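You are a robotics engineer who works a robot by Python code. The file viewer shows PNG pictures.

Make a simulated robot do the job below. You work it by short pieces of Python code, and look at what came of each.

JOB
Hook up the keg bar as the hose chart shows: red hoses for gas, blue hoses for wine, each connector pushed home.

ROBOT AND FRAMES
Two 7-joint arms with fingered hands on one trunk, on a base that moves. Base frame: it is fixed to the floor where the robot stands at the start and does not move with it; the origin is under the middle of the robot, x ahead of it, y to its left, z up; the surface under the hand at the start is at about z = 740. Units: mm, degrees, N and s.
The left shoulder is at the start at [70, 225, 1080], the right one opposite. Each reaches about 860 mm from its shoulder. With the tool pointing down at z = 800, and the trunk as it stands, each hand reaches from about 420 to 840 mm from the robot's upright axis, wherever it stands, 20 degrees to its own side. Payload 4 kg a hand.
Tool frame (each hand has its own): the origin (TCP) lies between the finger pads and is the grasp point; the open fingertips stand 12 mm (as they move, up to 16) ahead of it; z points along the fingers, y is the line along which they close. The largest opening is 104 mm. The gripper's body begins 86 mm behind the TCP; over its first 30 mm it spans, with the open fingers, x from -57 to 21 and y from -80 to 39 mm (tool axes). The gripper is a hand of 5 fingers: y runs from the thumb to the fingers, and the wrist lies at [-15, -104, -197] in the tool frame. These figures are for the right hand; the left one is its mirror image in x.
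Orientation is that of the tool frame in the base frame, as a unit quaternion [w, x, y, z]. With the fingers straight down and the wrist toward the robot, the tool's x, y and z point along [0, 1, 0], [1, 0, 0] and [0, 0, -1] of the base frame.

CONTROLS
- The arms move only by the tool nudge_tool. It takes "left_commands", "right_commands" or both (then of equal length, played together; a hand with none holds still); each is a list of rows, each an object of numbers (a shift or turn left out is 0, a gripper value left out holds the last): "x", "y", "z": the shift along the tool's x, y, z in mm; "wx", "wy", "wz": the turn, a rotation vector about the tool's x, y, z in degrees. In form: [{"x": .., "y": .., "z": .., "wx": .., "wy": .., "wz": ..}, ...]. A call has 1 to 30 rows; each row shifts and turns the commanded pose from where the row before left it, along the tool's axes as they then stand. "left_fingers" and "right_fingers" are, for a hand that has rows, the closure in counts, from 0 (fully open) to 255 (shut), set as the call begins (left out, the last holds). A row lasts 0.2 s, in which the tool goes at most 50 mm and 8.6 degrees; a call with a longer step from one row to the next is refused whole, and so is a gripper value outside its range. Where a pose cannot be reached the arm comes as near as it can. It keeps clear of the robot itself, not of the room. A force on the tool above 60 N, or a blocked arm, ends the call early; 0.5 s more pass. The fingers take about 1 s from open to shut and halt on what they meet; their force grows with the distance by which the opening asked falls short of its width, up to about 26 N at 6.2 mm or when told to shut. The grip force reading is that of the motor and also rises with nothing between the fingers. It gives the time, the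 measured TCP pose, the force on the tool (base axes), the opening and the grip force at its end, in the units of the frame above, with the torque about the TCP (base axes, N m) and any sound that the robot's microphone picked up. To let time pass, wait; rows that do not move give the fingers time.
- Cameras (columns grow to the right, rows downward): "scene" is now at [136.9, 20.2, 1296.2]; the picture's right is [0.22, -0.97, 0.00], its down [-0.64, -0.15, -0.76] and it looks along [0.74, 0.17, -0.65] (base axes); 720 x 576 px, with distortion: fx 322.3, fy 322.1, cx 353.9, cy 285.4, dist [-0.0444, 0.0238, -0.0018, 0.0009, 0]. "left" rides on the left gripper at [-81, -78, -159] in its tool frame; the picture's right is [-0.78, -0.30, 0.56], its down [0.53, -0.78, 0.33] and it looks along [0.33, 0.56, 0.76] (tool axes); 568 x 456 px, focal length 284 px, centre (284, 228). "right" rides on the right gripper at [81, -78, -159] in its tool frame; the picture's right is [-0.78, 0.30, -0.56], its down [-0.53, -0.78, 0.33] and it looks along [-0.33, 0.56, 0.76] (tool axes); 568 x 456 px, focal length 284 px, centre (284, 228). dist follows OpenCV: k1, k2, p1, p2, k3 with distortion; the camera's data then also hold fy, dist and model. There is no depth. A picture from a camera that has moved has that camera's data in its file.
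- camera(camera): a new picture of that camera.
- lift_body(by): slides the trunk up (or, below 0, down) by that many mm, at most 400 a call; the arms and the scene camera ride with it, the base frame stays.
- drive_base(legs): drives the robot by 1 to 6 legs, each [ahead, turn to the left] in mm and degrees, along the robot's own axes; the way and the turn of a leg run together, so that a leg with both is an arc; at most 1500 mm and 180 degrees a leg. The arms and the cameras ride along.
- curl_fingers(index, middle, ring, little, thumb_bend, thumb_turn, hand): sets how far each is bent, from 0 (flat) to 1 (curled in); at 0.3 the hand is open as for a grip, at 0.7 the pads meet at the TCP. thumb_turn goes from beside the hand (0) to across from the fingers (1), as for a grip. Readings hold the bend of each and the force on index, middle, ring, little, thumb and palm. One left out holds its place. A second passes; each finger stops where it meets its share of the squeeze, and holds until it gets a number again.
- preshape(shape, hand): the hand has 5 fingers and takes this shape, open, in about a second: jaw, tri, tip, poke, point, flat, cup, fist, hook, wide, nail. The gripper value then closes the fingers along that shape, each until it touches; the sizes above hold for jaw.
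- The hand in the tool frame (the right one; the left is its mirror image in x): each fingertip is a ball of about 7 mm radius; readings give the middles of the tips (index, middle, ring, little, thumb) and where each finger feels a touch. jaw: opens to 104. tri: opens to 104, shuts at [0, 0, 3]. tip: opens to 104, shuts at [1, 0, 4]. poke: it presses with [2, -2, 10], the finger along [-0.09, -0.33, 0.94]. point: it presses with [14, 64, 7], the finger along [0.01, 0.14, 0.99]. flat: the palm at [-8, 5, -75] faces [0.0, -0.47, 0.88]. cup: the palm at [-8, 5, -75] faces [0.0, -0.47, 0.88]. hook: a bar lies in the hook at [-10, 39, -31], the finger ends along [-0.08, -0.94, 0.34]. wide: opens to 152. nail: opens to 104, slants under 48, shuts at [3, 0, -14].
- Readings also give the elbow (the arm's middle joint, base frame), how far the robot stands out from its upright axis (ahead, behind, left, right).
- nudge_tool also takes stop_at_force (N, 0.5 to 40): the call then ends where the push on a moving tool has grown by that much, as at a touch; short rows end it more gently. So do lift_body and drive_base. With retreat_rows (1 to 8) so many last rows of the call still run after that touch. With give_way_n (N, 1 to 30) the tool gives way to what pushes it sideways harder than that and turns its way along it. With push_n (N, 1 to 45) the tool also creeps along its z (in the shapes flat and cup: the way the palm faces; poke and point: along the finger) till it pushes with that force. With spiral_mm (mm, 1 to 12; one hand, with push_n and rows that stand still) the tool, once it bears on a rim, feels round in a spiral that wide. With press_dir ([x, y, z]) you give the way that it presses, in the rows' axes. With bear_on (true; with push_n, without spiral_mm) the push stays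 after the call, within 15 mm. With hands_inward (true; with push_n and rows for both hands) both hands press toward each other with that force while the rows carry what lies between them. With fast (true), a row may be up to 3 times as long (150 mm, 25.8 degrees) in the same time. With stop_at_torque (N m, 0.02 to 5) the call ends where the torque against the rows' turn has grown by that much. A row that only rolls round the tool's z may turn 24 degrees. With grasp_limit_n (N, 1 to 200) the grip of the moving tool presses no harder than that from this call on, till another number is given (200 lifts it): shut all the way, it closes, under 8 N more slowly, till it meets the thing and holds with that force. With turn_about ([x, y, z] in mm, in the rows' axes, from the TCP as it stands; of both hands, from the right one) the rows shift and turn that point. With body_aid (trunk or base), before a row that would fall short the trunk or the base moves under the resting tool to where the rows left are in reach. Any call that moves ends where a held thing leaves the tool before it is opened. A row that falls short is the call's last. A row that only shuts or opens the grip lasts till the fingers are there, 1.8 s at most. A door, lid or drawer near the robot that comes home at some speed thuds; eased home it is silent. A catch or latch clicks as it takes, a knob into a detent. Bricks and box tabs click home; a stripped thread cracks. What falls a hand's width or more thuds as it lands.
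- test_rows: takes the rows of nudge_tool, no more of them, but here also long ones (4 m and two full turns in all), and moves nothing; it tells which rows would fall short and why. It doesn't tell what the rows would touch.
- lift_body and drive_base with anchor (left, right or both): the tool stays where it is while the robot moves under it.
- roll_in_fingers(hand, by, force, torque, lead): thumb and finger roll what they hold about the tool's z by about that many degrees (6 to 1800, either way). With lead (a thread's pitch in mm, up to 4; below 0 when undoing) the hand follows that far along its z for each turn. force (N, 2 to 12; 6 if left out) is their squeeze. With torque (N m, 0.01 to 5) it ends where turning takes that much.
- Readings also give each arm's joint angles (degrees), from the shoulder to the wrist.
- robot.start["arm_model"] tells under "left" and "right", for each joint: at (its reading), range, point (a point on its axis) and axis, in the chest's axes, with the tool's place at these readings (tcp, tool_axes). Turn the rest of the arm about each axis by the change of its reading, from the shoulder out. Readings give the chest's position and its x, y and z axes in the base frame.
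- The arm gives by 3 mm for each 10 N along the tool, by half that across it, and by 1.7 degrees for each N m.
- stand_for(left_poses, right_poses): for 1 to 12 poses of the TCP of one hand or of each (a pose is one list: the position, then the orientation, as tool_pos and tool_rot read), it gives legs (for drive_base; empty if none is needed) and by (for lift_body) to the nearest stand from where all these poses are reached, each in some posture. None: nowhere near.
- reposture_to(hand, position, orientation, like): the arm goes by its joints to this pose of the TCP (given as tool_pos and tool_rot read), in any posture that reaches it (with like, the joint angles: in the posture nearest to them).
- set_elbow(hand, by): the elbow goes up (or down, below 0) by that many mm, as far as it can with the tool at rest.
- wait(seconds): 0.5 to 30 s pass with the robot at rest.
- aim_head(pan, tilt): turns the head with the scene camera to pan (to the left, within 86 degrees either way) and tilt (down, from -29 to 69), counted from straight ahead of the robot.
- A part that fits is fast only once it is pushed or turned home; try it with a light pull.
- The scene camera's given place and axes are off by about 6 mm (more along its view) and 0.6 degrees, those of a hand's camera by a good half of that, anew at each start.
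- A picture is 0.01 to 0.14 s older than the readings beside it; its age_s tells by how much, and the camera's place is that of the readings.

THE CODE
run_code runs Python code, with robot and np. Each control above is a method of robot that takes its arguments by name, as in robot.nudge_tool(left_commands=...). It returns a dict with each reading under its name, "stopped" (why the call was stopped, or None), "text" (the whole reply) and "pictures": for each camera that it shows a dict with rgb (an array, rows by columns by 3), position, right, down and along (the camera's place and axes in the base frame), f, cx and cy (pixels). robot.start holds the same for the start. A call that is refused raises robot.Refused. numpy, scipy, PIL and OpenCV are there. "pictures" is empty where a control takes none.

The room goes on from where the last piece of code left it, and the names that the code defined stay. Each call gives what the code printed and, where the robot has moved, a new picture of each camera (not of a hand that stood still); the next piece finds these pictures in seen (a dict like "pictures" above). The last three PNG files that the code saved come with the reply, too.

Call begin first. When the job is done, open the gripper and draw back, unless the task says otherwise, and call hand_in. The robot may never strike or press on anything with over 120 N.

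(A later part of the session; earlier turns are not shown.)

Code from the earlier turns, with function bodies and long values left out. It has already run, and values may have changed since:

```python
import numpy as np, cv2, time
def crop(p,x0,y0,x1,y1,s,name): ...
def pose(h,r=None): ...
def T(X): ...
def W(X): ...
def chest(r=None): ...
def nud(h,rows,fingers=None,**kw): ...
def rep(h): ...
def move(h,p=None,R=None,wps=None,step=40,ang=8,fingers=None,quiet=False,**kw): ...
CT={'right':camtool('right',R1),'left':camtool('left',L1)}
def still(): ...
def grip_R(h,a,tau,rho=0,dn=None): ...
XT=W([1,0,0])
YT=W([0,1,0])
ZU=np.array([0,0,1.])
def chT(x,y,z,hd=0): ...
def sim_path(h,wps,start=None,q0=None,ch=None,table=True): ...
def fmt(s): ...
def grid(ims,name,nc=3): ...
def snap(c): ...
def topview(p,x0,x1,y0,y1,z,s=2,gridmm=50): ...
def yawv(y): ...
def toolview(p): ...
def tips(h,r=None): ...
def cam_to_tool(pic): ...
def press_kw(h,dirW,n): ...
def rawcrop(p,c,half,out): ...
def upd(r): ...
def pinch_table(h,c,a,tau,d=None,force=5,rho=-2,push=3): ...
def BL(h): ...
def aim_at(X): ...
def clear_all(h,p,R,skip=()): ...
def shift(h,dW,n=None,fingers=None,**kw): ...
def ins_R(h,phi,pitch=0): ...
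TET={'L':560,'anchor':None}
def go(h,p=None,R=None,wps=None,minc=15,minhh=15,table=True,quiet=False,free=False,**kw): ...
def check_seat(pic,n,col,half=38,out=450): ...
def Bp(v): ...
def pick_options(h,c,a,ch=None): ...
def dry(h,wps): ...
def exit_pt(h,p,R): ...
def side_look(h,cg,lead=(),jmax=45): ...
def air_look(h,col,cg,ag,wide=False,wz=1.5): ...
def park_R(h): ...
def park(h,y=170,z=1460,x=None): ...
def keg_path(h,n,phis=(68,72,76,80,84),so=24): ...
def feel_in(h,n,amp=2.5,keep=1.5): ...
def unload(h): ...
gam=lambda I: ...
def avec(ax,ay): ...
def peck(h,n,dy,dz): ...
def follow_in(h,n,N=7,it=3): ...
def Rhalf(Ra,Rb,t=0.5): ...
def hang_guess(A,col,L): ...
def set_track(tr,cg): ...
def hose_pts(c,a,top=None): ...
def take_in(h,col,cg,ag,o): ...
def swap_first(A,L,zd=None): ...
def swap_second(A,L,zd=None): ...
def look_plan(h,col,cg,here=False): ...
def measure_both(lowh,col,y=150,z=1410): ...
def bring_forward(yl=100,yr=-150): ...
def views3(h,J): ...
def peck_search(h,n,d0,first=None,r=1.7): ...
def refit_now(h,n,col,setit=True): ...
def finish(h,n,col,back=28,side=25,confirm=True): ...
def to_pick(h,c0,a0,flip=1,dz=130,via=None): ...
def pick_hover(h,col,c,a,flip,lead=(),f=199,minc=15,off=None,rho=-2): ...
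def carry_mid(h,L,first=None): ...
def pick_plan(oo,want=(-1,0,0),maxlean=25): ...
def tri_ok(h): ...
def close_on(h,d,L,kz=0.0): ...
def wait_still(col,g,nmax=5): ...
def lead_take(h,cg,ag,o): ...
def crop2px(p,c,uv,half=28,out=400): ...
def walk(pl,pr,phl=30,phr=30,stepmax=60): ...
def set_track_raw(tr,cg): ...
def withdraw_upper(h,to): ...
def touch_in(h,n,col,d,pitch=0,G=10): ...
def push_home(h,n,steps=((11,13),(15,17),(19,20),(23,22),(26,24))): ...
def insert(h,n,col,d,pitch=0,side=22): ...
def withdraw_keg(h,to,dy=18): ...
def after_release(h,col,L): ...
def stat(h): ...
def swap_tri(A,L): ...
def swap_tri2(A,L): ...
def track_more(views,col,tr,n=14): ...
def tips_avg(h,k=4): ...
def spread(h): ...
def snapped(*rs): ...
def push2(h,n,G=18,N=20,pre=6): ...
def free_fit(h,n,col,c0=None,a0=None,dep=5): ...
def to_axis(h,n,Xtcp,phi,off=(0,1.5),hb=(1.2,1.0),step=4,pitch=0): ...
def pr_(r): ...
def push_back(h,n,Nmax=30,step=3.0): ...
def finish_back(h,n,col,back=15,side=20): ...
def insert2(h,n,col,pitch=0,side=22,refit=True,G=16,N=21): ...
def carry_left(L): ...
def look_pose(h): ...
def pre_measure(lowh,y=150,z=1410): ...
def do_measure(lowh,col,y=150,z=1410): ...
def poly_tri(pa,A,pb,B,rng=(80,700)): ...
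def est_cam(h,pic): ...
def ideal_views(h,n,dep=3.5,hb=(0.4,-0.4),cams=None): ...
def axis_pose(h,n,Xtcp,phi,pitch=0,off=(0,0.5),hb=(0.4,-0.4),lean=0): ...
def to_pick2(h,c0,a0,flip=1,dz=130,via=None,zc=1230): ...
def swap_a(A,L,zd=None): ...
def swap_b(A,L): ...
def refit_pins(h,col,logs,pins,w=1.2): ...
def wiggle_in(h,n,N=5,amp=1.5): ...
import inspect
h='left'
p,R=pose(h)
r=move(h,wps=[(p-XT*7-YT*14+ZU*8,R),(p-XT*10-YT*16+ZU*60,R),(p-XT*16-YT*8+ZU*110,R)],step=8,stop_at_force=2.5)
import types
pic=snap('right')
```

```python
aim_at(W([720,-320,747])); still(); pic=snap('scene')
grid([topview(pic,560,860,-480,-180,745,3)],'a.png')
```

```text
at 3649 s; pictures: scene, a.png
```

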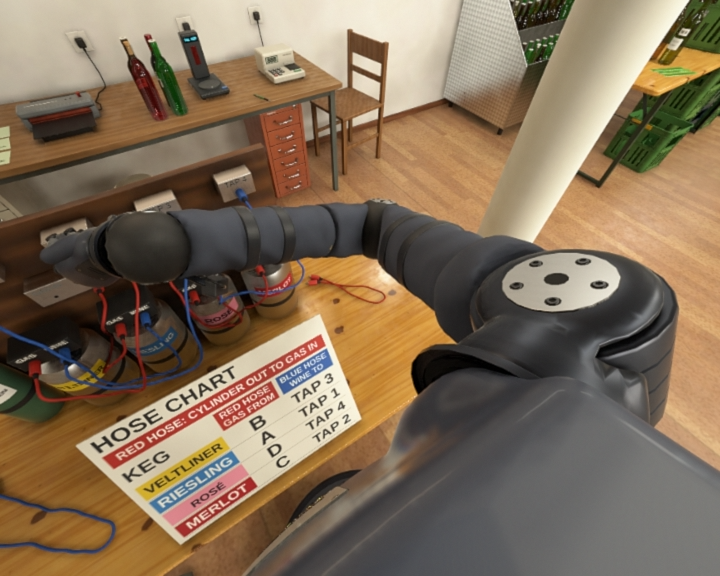

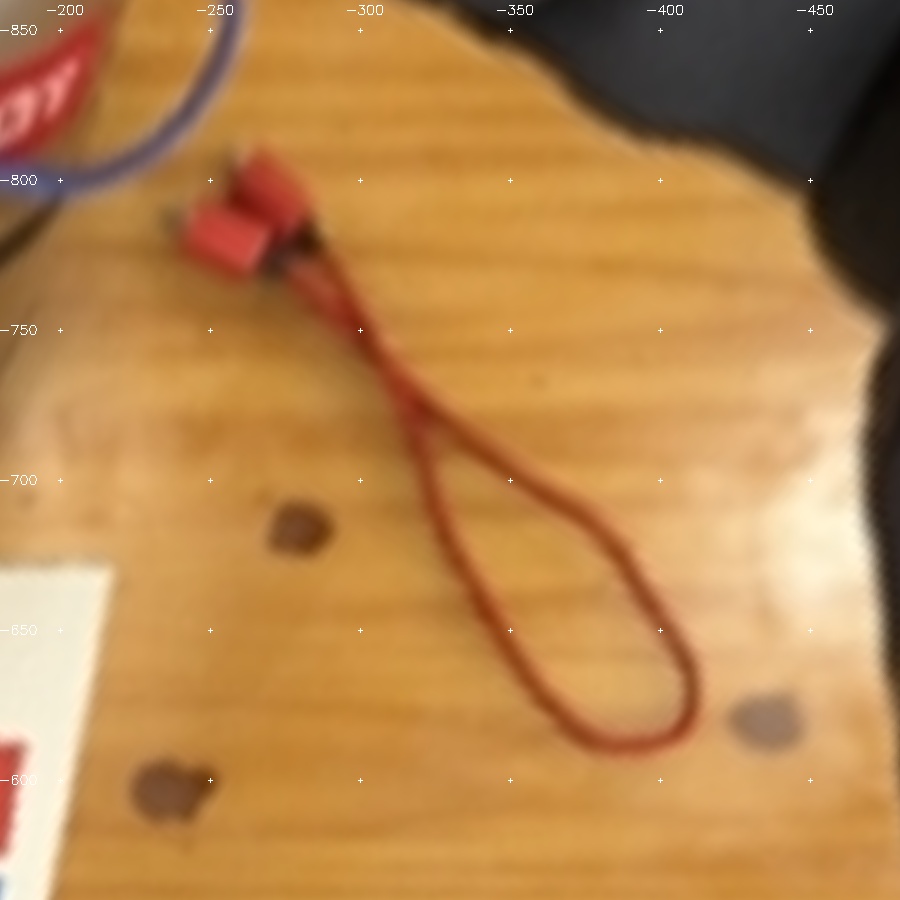

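```python
h='right'
print(T(chest()[0]))
for hd in (12,0,-10):
    print('hd',hd)
    for cT,yw in (([690,-370,747],50),([680,-328,747],20),([580,-400,747],50),([660,-340,747],45)):
        print(cT,yw); pick_options(h,W(cT),yawv(yw),ch=chT(*T(chest()[0])[:2],1230,hd))
```

```text
[  99.3    1.  1327.7]
hd 12
[690, -370, 747] 50
flip 1 hand 63 kegs | neg m 40 arm 95 self 80 [5, 17, 14, 85, -10, -64, 42] | pos m 12 arm 136 self 203 [76, 58, -130, 85, -151, 50, -53]
flip -1 hand 129 kegs
[680, -328, 747] 20
flip 1 hand 1 kegs | neg m 25 arm 60 self 107 [13, 26, -13, 81, -11, -90, 90] | pos m 26 arm 70 self 188 [64, 51, -108, 81, -138, 76, -44]
flip -1 hand 97 kegs
[580, -400, 747] 50
flip 1 hand 115 chart | neg m 37 arm 130 self 74 [-14, 15, 22, 103, -5, -63, 39]
flip -1 hand 186 pillar | neg m 23 arm 138 self 191 [46, 55, -75, 44, 112, -90, -149] | pos m 26 arm 138 self 192 [49, 56, -83, 44, -63, 88, 30]
[660, -340, 747] 45
flip 1 hand 57 kegs | neg m 35 arm 66 self 64 [2, 13, 12, 92, -17, -70, 49] | pos m 12 arm 92 self 201 [74, 57, -128, 92, -151, 60, -47]
flip -1 hand 114 kegs
hd 0
[690, -370, 747] 50
flip 1 hand 63 kegs | neg m 31 arm 86 self 50 [17, 9, 5, 76, -16, -62, 39] | pos m 18 arm 134 self 179 [75, 41, -126, 76, -146, 49, -62]
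flip -1 hand 129 kegs
[680, -328, 747] 20
flip 1 hand 1 kegs | neg m 27 arm 63 self 98 [29, 21, -35, 70, -6, -88, 94] | pos m 27 arm 70 self 159 [66, 33, -108, 70, -137, 76, -51]
flip -1 hand 97 kegs
[580, -400, 747] 50
flip 1 hand 115 chart | neg m 33 arm 124 self 54 [-2, 10, 11, 97, -10, -64, 34] | pos m 3 arm 136 self 197 [82, 52, -141, 97, -160, 54, -44]
flip -1 hand 186 pillar | neg m 17 arm 138 self 150 [56, 32, -73, 22, 99, -98, -155] | pos m 20 arm 138 self 153 [60, 32, -95, 22, -62, 94, 24]
[660, -340, 747] 45
flip 1 hand 57 kegs | neg m 30 arm 64 self 43 [12, 8, -1, 83, -20, -68, 49] | pos m 17 arm 92 self 178 [74, 41, -125, 83, -147, 59, -54]
flip -1 hand 114 kegs
hd -10
[690, -370, 747] 50
flip 1 hand 63 kegs | neg m 25 arm 85 self 39 [26, 2, -4, 65, -19, -59, 39] | pos m 23 arm 131 self 154 [74, 27, -124, 65, -140, 47, -70]
flip -1 hand 129 kegs
[680, -328, 747] 20
flip 1 hand 1 kegs | neg m 31 arm 60 self 89 [41, 13, -52, 57, 0, -83, 98] | pos m 27 arm 70 self 131 [67, 17, -108, 57, -136, 73, -58]
flip -1 hand 97 kegs
[580, -400, 747] 50
flip 1 hand 115 chart | neg m 27 arm 124 self 30 [7, 4, 4, 90, -15, -63, 30] | pos m 9 arm 136 self 178 [81, 39, -138, 90, -155, 52, -50]
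flip -1 hand 186 pillar
[660, -340, 747] 45
flip 1 hand 57 kegs | neg m 28 arm 68 self 38 [21, 5, -14, 74, -20, -67, 52] | pos m 21 arm 92 self 154 [74, 27, -123, 74, -143, 57, -61]
flip -1 hand 114 kegs
at 3649 s; pictures: none, as the robot has not moved
```

```python
h='right';col='red'
pic=to_pick2(h,W([690,-370,747]),yawv(58),flip=1,dz=160); rep(h)
grid([topview(pic,580,840,-450,-200,745,3.5)],'a.png')
```

```text
left T [ 652.8  259.7 1330.3] F [0.4 0.9 0.3] gap 31.1 ff [0.0, 0.1, 0.1, 0.1, 0.1, 0.0] q [70, 50, -46, 117, 72, -60, -90] elbT [ 276.4  522.5 1270.5]
right [690, -370, 977] hand 101 chart#0 arm 179 self 199 hh 396 jump 20 m 10 fail None q [13, 58, -1, 111, 29, -92, 57]
right [690, -370, 907] hand 111 heads#0 arm 155 self 193 hh 436 jump 3 m 26 fail None q [7, 55, -4, 108, 24, -83, 60]
right T [ 691.9 -371.2  905.6] F [ 0.8 -0.3  0.9] gap 22.8 ff [0.1, 0.2, 0.0, 0.0, 0.0, 0.0] q [58, 80, -77, 107, 38, -66, 87] elbT [ 352.9 -505.  1189.5]
right T [ 691.  -372.7  905.5] F [0.2 0.3 0. ] gap 22.8 ff [0.0, 0.0, 0.0, 0.1, 0.1, 0.1] q [58, 80, -77, 107, 38, -66, 87] elbT [ 349.9 -504.5 1190.2]
at 3663 s; pictures: scene, right, left, a.png
```

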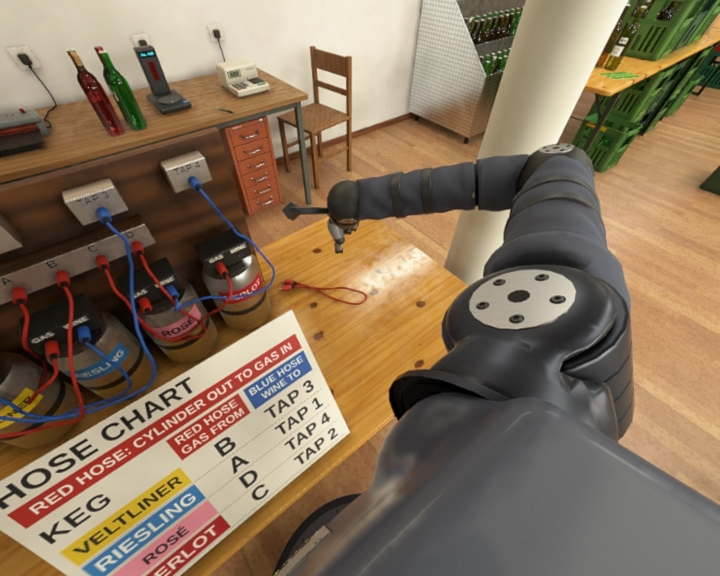

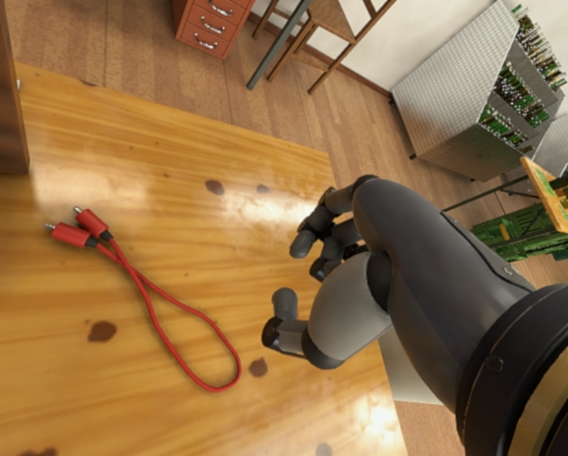

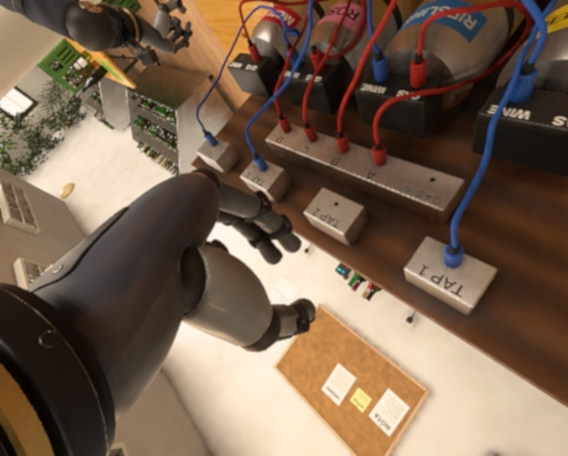

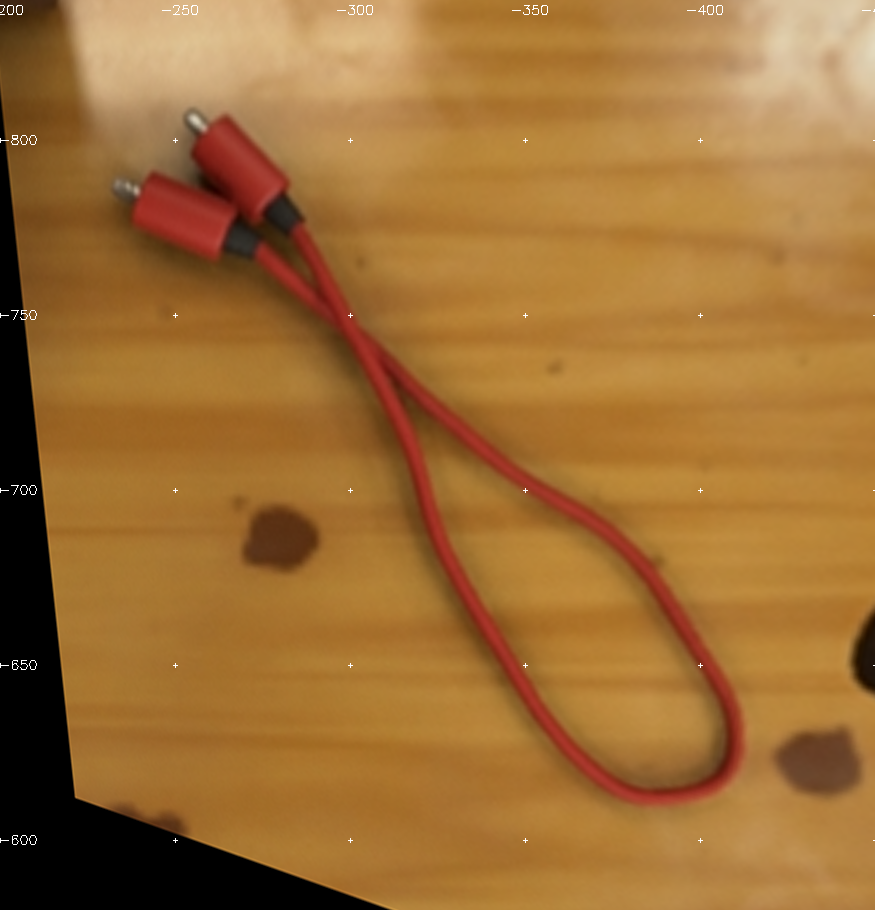

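```python
ps=snap('scene'); pl=snap('left')
crop(ps,150,150,330,330,5,'a.png'); crop(pl,170,0,350,180,5,'b.png')
```

```text
at 3663 s; pictures: a.png, b.png
```

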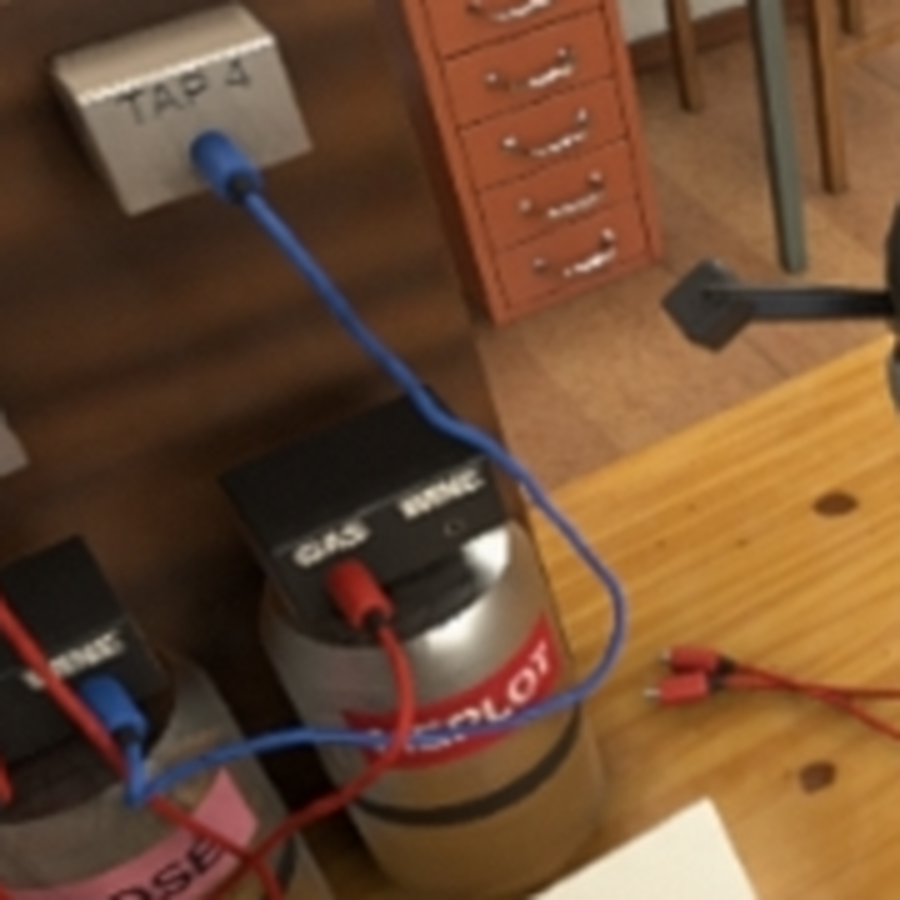

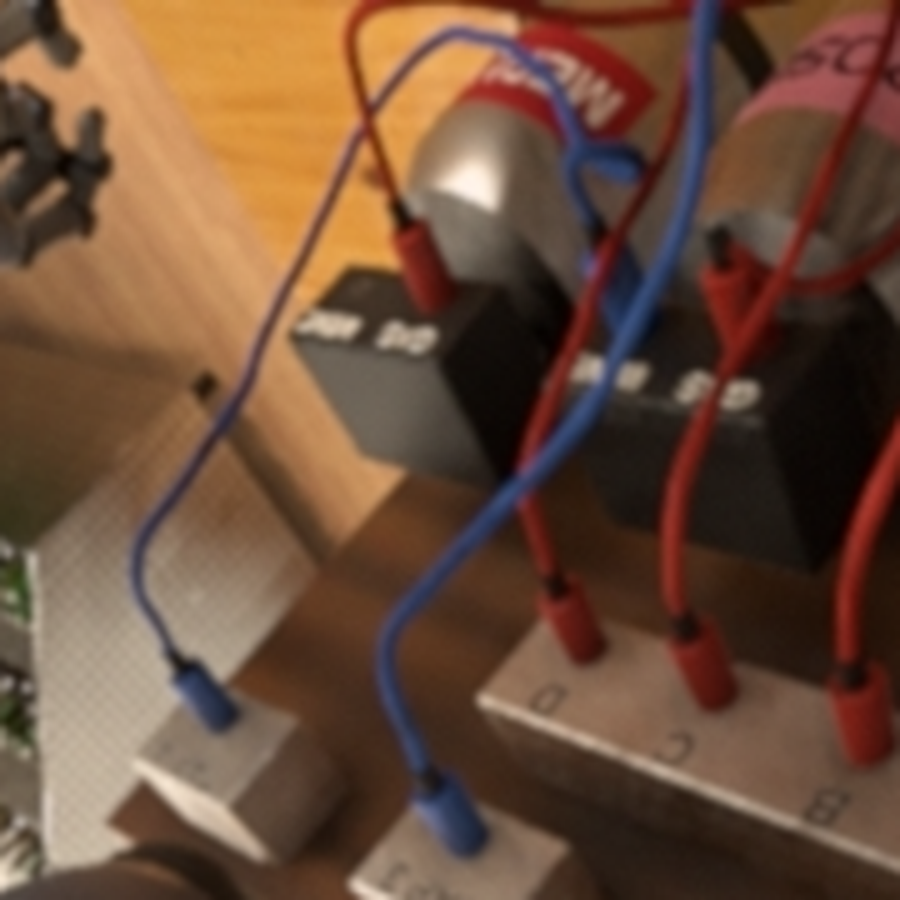

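```python
A_=[(150+u/5,150+v/5) for u,v in [(300,255),(360,335),(440,420),(500,455),(560,520),(620,600),(590,685),(500,720),(300,735),(200,770)]]
B_=[(170+u/5,v/5) for u,v in [(170,655),(135,580),(150,525),(230,415),(270,320),(350,150),(410,65),(460,35),(510,48),(555,90),(585,150),(635,160)]]
o_=poly_tri(ps,A_,pl,B_,rng=(400,1000))
for cT,yw in (([685,-326,743],45),([668,-337,743],45),([655,-345,743],45)):
    R=grip_R(h,yawv(yw),0,-2); p=W(cT)+ZU*4-R@BL(h)
    print(cT,{k:int(v) for k,v in clear_all(h,p,R).items() if v<80}, 'cam',T(p+R@CT[h][0]))
```

```text
(210.0, 201.0) [[735, -138, 1102]]
(222.0, 217.0) [[731, -147, 1066]]
(238.0, 234.0) [[732, -165, 1016]]
(250.0, 241.0) [[733, -184, 987]]
(262.0, 254.0) [[729, -199, 943]]
(274.0, 270.0) [[725, -215, 887]]
(268.0, 287.0) [[716, -187, 854], [718, -188, 852], [720, -188, 849], [721, -189, 848], [723, -189, 846], [725, -190, 844], [726, -190, 842], [728, -191, 840], [730, -191, 838], [732, -192, 836], [733, -192, 835], [735, -193, 833], [736, -193, 831], [738, -194, 829], [739, -194, 827], [741, -194, 826]]
(250.0, 294.0) [[695, -138, 884], [698, -139, 881], [701, -140, 878], [703, -140, 876], [705, -140, 874], [707, -141, 871], [709, -141, 869], [711, -142, 867]]
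(210.0, 297.0) [[658, -61, 969], [715, -64, 911], [721, -64, 905], [724, -65, 902], [727, -65, 899], [729, -65, 897], [732, -65, 894]]
(190.0, 304.0) [[643, -27, 991], [693, -25, 941], [703, -25, 931], [707, -25, 927]]
[685, -326, 743] {'table': -1, 'heads': 49, 'kegs': 28, 'plugs': 70} cam [ 679.2 -206.6  889.6]
[668, -337, 743] {'table': -1, 'heads': 66, 'kegs': 48} cam [ 662.2 -217.6  889.6]
[655, -345, 743] {'table': -1, 'kegs': 64} cam [ 649.2 -225.6  889.6]
at 3663 s; pictures: none, as the robot has not moved
```

```python
c=W([666,-336.5,747.8]); a=yawv(42); R=grip_R(h,a,0,-2); p=c-R@BL(h)
wps=[(p+[0,0,110]-YT*20,R),(p+[0,0,45],R),(p+[0,0,17],R)]
print(fmt(sim_path(h,wps,table=False)))
go(h,wps=wps,fingers=199,table=False,minc=15,step=20)
still(); pic=snap(h); pc_,Rc=cam_to_tool(pic); b=pc_+Rc@BL(h); print(T(b))
I=topview(pic,610,730,-400,-280,743,6); 
cv2.drawMarker(I,(int((-280-T(b)[1])*6),int((730-T(b)[0])*6)),(0,255,0),cv2.MARKER_CROSS,20,1)
grid([I],'a.png')
```

```text
hand 46 kegs#0 arm 78 self 203 hh 451 jump 8 m 37 fail None q [42, 62, -79, 94, 23, -72, 114]
right T [ 664.4 -339.   751.6] F [-0.2 -0.7  0. ] gap 22.8 ff [0.0, 0.0, 0.1, 0.1, 0.1, 0.1] q [46, 63, -84, 95, 24, -71, 116] elbT [ 396.7 -456.  1111.5]
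[ 666.4 -335.3  765.1]
at 3666 s; pictures: scene, right, a.png
```

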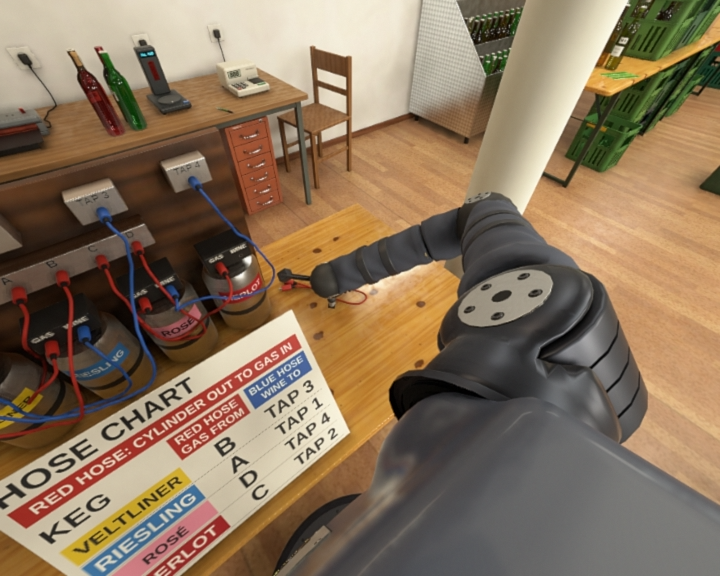

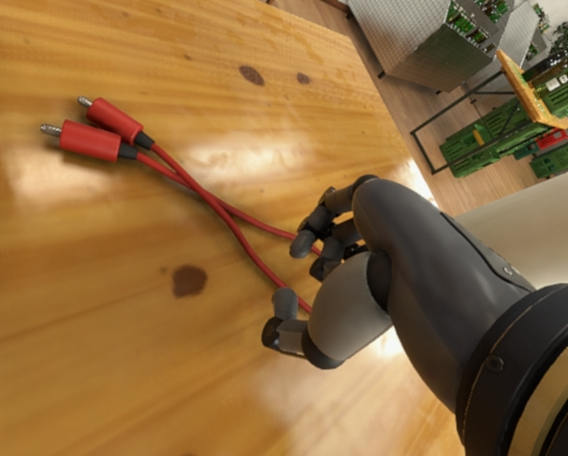

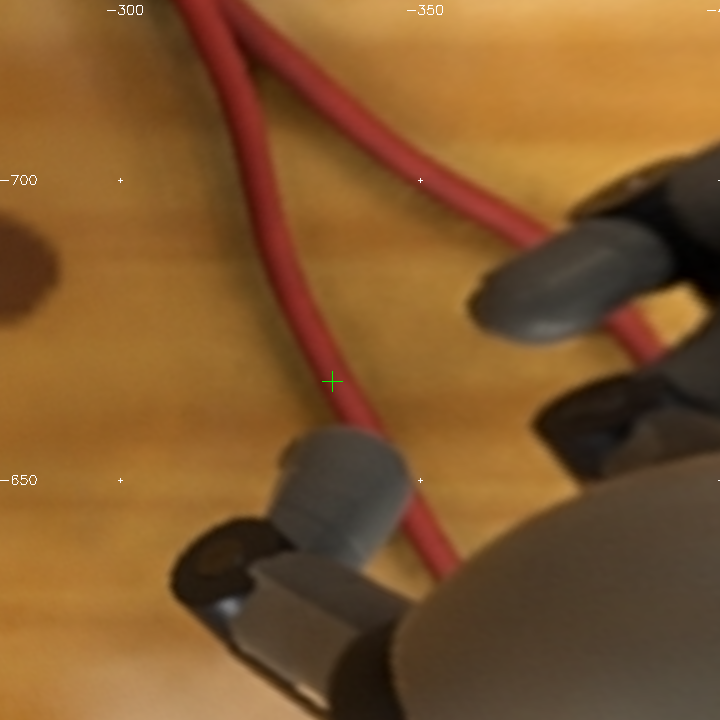

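```python
pinch_table(h,c,a,0,W([0,-1.2,747.8-765.1]),force=6)
move(h,pose(h)[0]+[0,0,10],step=4,quiet=True); nud(h,[{}]*3); rep(h); print(tips(h)[[0,4]].tolist())
grid([rawcrop(toolview(snap(h)),BL(h),35,500)],'a.png')
```

```text
STOPPED: stopped in row 5 (right hand): the force on the tool changed by as much as was asked; the commanded pose now l
touch ball z 747.7 [ 1.  -0.1  1.5]
right T [ 664.7 -339.1  732.6] F [ 0.2 -0.5  3.3] gap 0.0 ff [2.4, 0.0, 0.1, 0.1, 1.0, 0.0] q [44, 61, -84, 91, 23, -70, 117] elbT [ 397.8 -448.4 1101.5]
[[4.3, 4.1, -14.1], [3.4, -11.1, -15.1]]
right T [ 664.7 -339.3  742.2] F [ 0.8 -0.3 -0.1] gap 0.0 ff [0.0, 0.0, 0.0, 0.0, 0.0, 0.1] q [45, 62, -83, 93, 23, -70, 116] elbT [ 394.7 -453.6 1106.2]
[[3.9, 6.2, -13.3], [3.4, -11.1, -15.1]]
at 3673 s; pictures: scene, right, a.png
```

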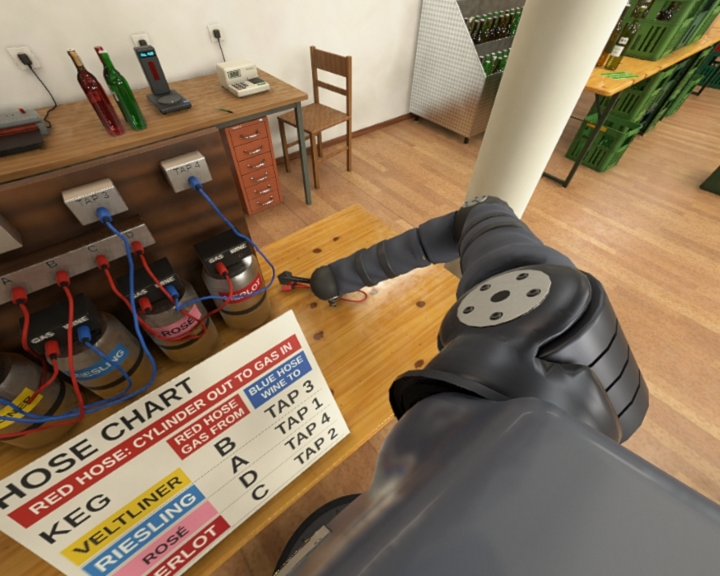

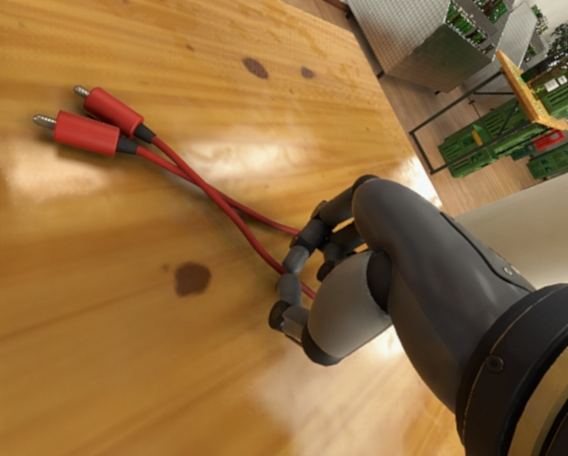

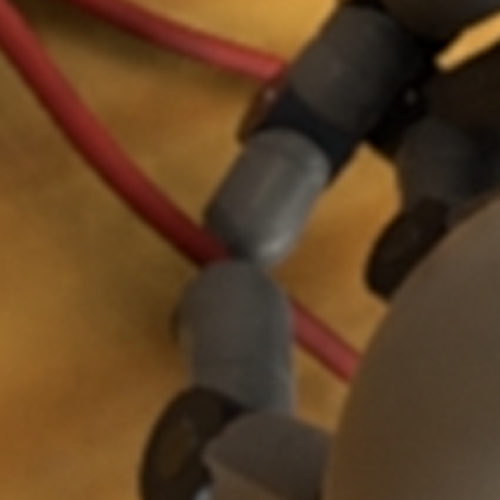

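```python
r=shift(h,-ZU*12,n=8,stop_at_force=1.5); p,R=pose(h); print('z',T(p+R@BL(h)))
r=nud(h,[{}]*3,**press_kw(h,[0,0,-1],2.5)); rep(h)
def drag(h,dT,N=2.5,st=4):
    p,R=pose(h); dW=W(dT); k=int(np.ceil(np.linalg.norm(dW)/st)); v=R.T@dW/k
    r=nud(h,[dict(x=v[0],y=v[1],z=v[2])]*k,**press_kw(h,[0,0,-1],N)); rep(h); return r
drag(h,[-50,-22,0])
still(); pic=snap(h); grid([topview(pic,560,840,-450,-200,745,3)],'a.png')
```

```text
STOPPED: stopped in row 8 (right hand): the force on the tool changed by as much as was asked; the commanded pose now l
z [ 666.6 -336.6  748.4]
right T [ 665. -339.  734.] F [ 0.4 -1.2  1.9] gap 0.0 ff [1.4, 0.0, 0.0, 0.1, 1.0, 0.0] q [44, 61, -83, 91, 22, -70, 116] elbT [ 398.7 -450.3 1099.9]
right T [ 612.9 -360.4  733.9] F [0.7 0.8 3.2] gap 0.0 ff [2.3, 0.0, 0.0, 0.0, 1.5, 0.0] q [39, 68, -84, 100, 19, -69, 122] elbT [ 370.  -476.7 1117.4]
at 3680 s; pictures: scene, right, a.png
```

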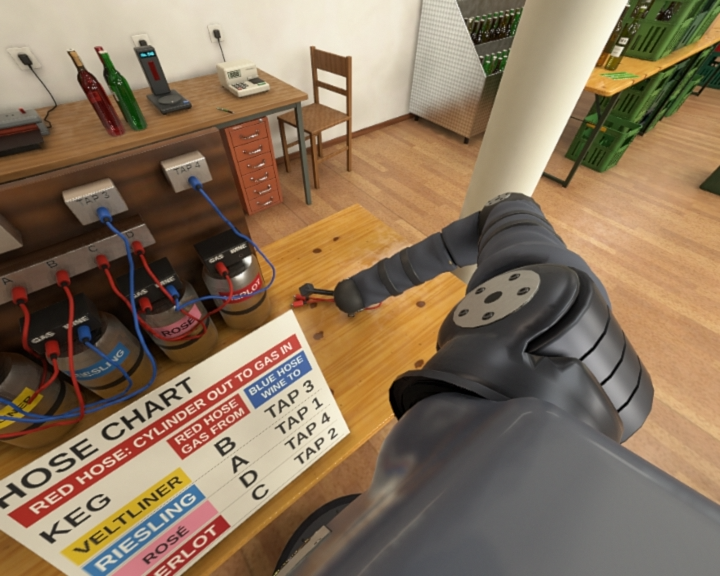

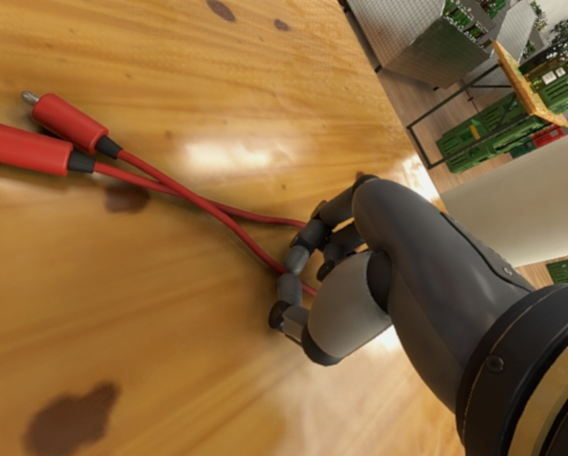

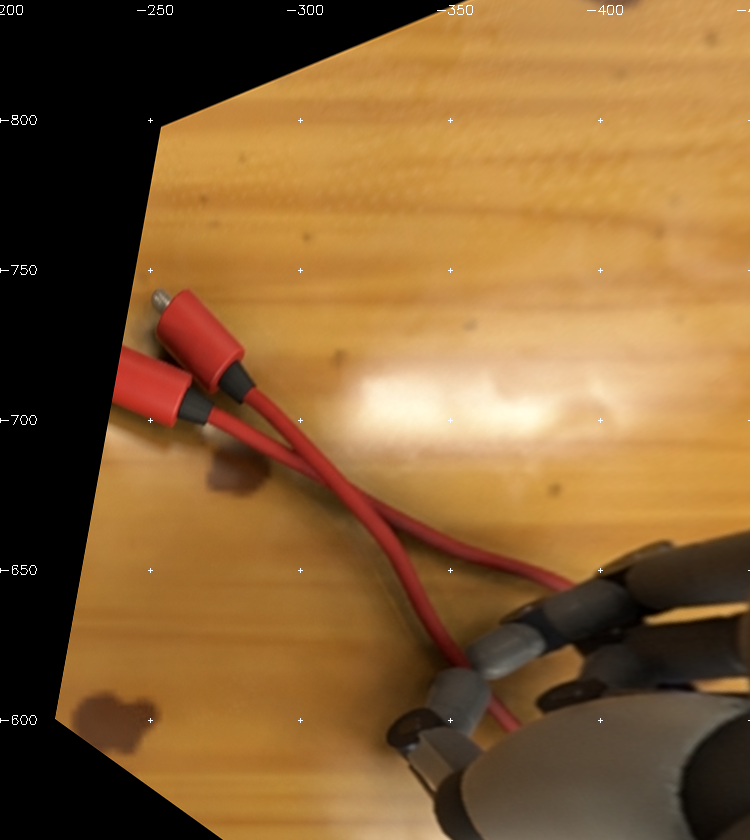

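```python
p,R=pose(h); print(fmt(sim_path(h,[(p+W([-25,-110,0]),R)],table=False)))
drag(h,[-10,-55,0]); drag(h,[-12,-55,0])
still(); pic=snap(h); grid([topview(pic,520,800,-540,-260,745,3)],'a.png')
```

```text
hand 110 chart#2 arm 108 self 216 hh 528 jump 3 m 44 fail None q [30, 79, -80, 96, 17, -53, 121]
right T [ 603.3 -415.2  732.8] F [0.6 0.6 2.7] gap 0.0 ff [1.5, 0.1, 0.0, 0.0, 1.0, 0.0] q [36, 74, -84, 98, 18, -61, 121] elbT [ 349.  -494.3 1137.1]
right T [ 592.9 -469.9  733.1] F [0.8 1.1 3.3] gap 0.0 ff [1.8, 0.1, 0.0, 0.0, 1.3, 0.0] q [33, 79, -83, 95, 18, -53, 121] elbT [ 331.7 -506.5 1159.6]
at 3687 s; pictures: scene, right, a.png
```

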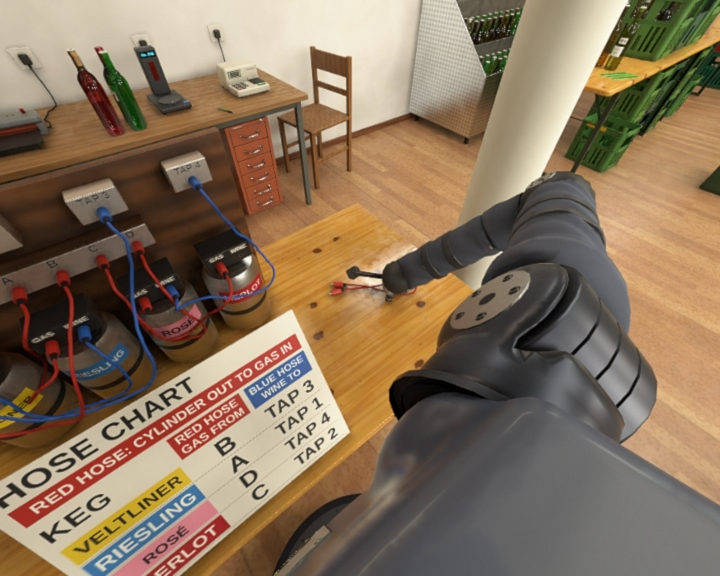

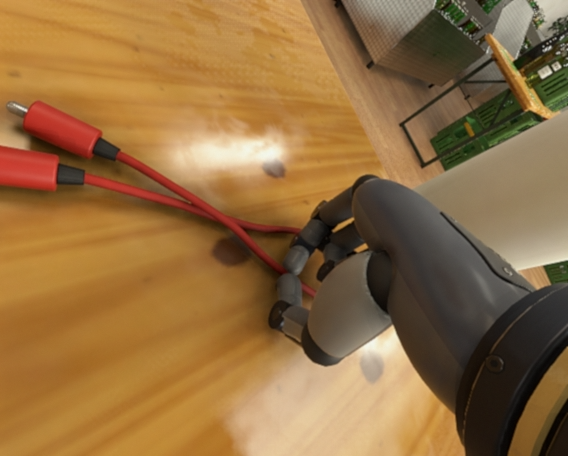

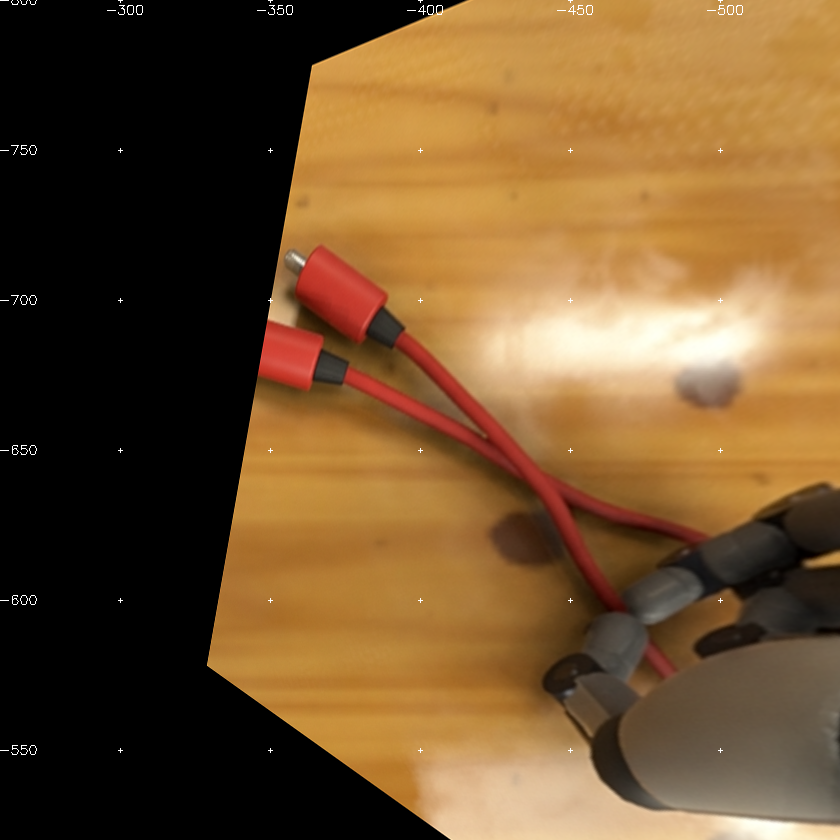

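```python
shift(h,ZU*25,n=4)
c=W([671.5,-382,747.8]); a=yawv(66); R=grip_R(h,a,0,-2); p=c-R@BL(h)
go(h,wps=[(p+[0,0,30],R),(p+[0,0,14],R)],table=False,step=20,quiet=True)
still(); pic=snap(h); pc_,Rc=cam_to_tool(pic); b=pc_+Rc@BL(h); print(T(b))
I=topview(pic,620,740,-440,-320,743,6); 
cv2.drawMarker(I,(int((-320-T(b)[1])*6),int((740-T(b)[0])*6)),(0,255,0),cv2.MARKER_CROSS,20,1)
grid([I],'a.png')
```

```text
[ 673.5 -383.4  762.2]
at 3692 s; pictures: scene, right, a.png
```

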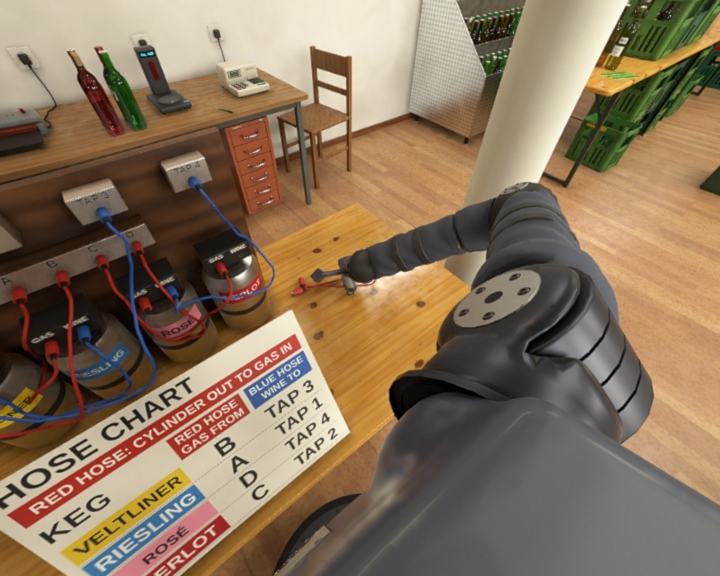

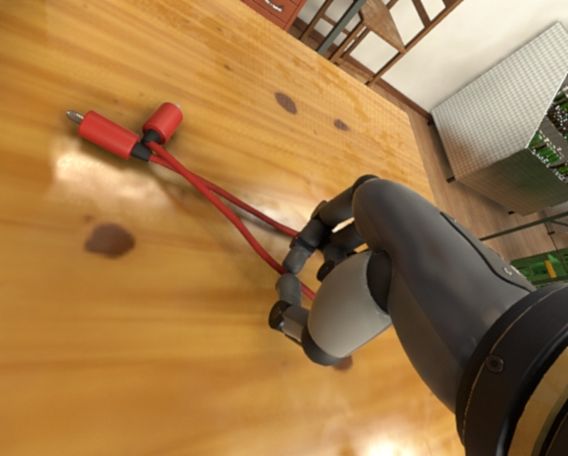

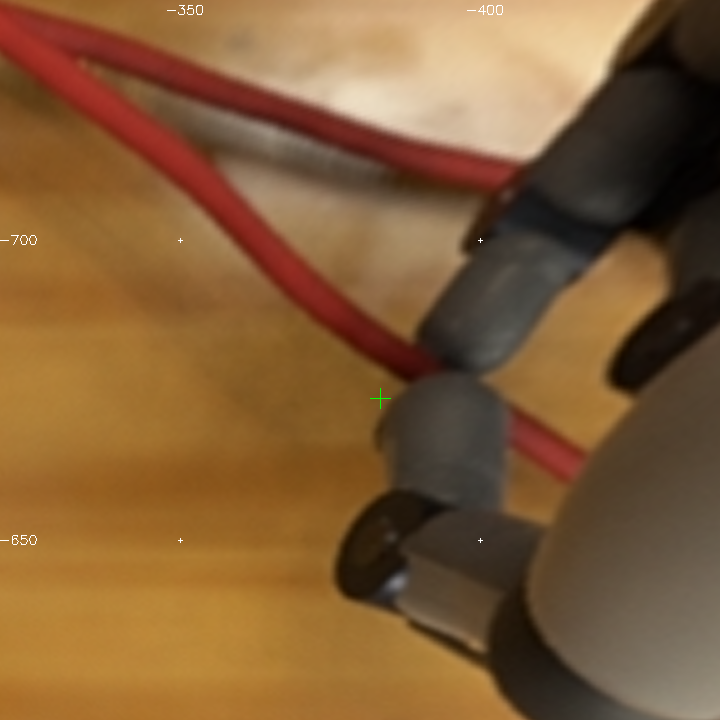

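```python
p,R=pose(h)
go(h,wps=[(p+W([0,-25,50]),R),(p+W([0,-55,95]),R)],table=False,step=8,stop_at_force=2.5)
upd(robot.wait(seconds=1)); pic=snap(h); grid([topview(pic,560,840,-540,-240,745,2.5),gam(rawcrop(snap('scene'),W([700,-380,790]),170,700))],'a.png')
```

```text
right T [ 673.2 -440.2  842.9] F [-0.8 -0.2  0.5] gap 0.0 ff [0.1, 0.0, 0.0, 0.1, 0.0, 0.0] q [44, 85, -76, 99, 35, -43, 82] elbT [ 320.2 -513.9 1198.1]
at 3698 s; pictures: scene, right, a.png
```

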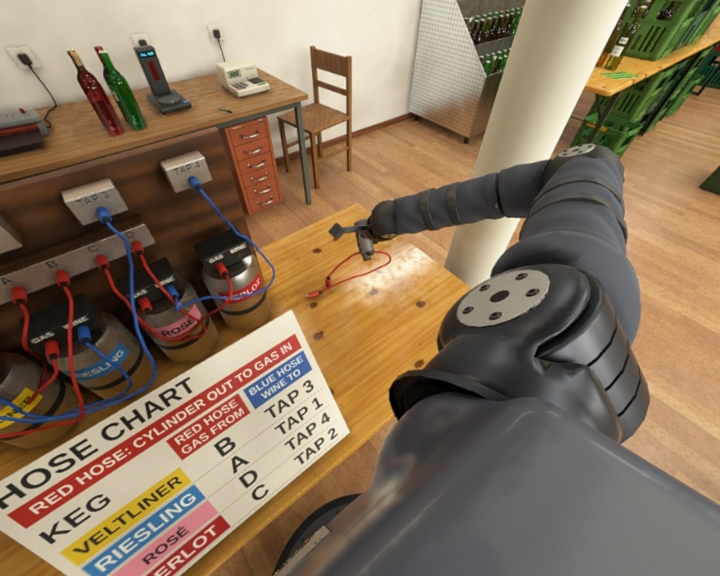

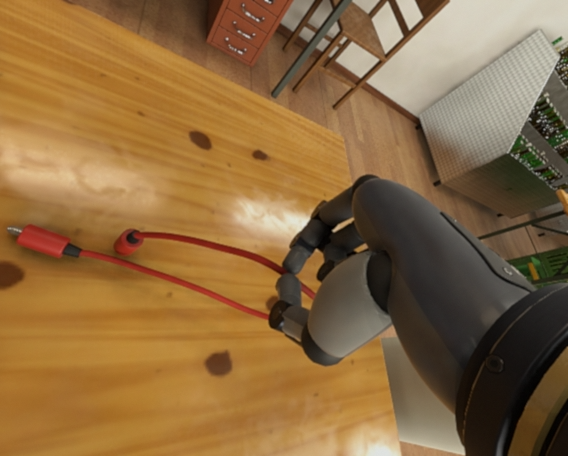

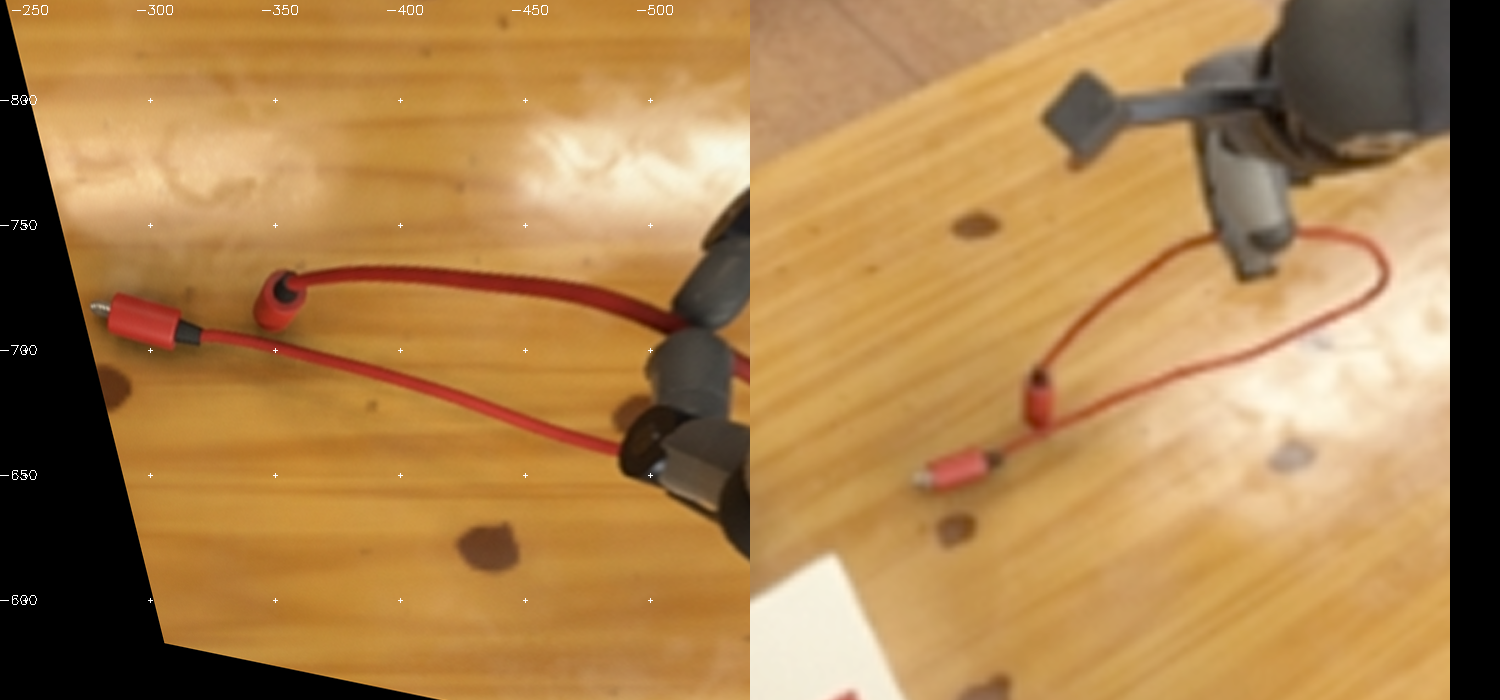

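```python
R2=grip_R(h,yawv(38),0,-2); R3=grip_R(h,yawv(40),0,-2)
wps=[(W([700,-460,865]),R2),(W([700,-480,800]),R3),(W([690,-490,745]),R3)]
print(fmt(sim_path(h,wps,table=False)))
r=go(h,wps=wps,table=False,step=8,ang=3,stop_at_force=2.5); print(r['stopped'])
upd(robot.wait(seconds=1)); pic=snap(h); grid([topview(pic,560,840,-540,-240,745,2.5),gam(rawcrop(snap('scene'),W([700,-400,760]),170,700))],'a.png')
```

```text
hand 133 heads#0 arm 150 self 215 hh 538 jump 7 m 46 fail None q [46, 70, -85, 76, 32, -49, 105]
right T [ 689.1 -490.4  743.1] F [0.6 0.3 0.7] gap 0.0 ff [0.0, 0.1, 0.0, 0.0, 0.0, 0.0] q [43, 69, -81, 76, 31, -50, 104] elbT [ 371.7 -478.5 1132.8]
None
at 3707 s; pictures: scene, right, a.png
```

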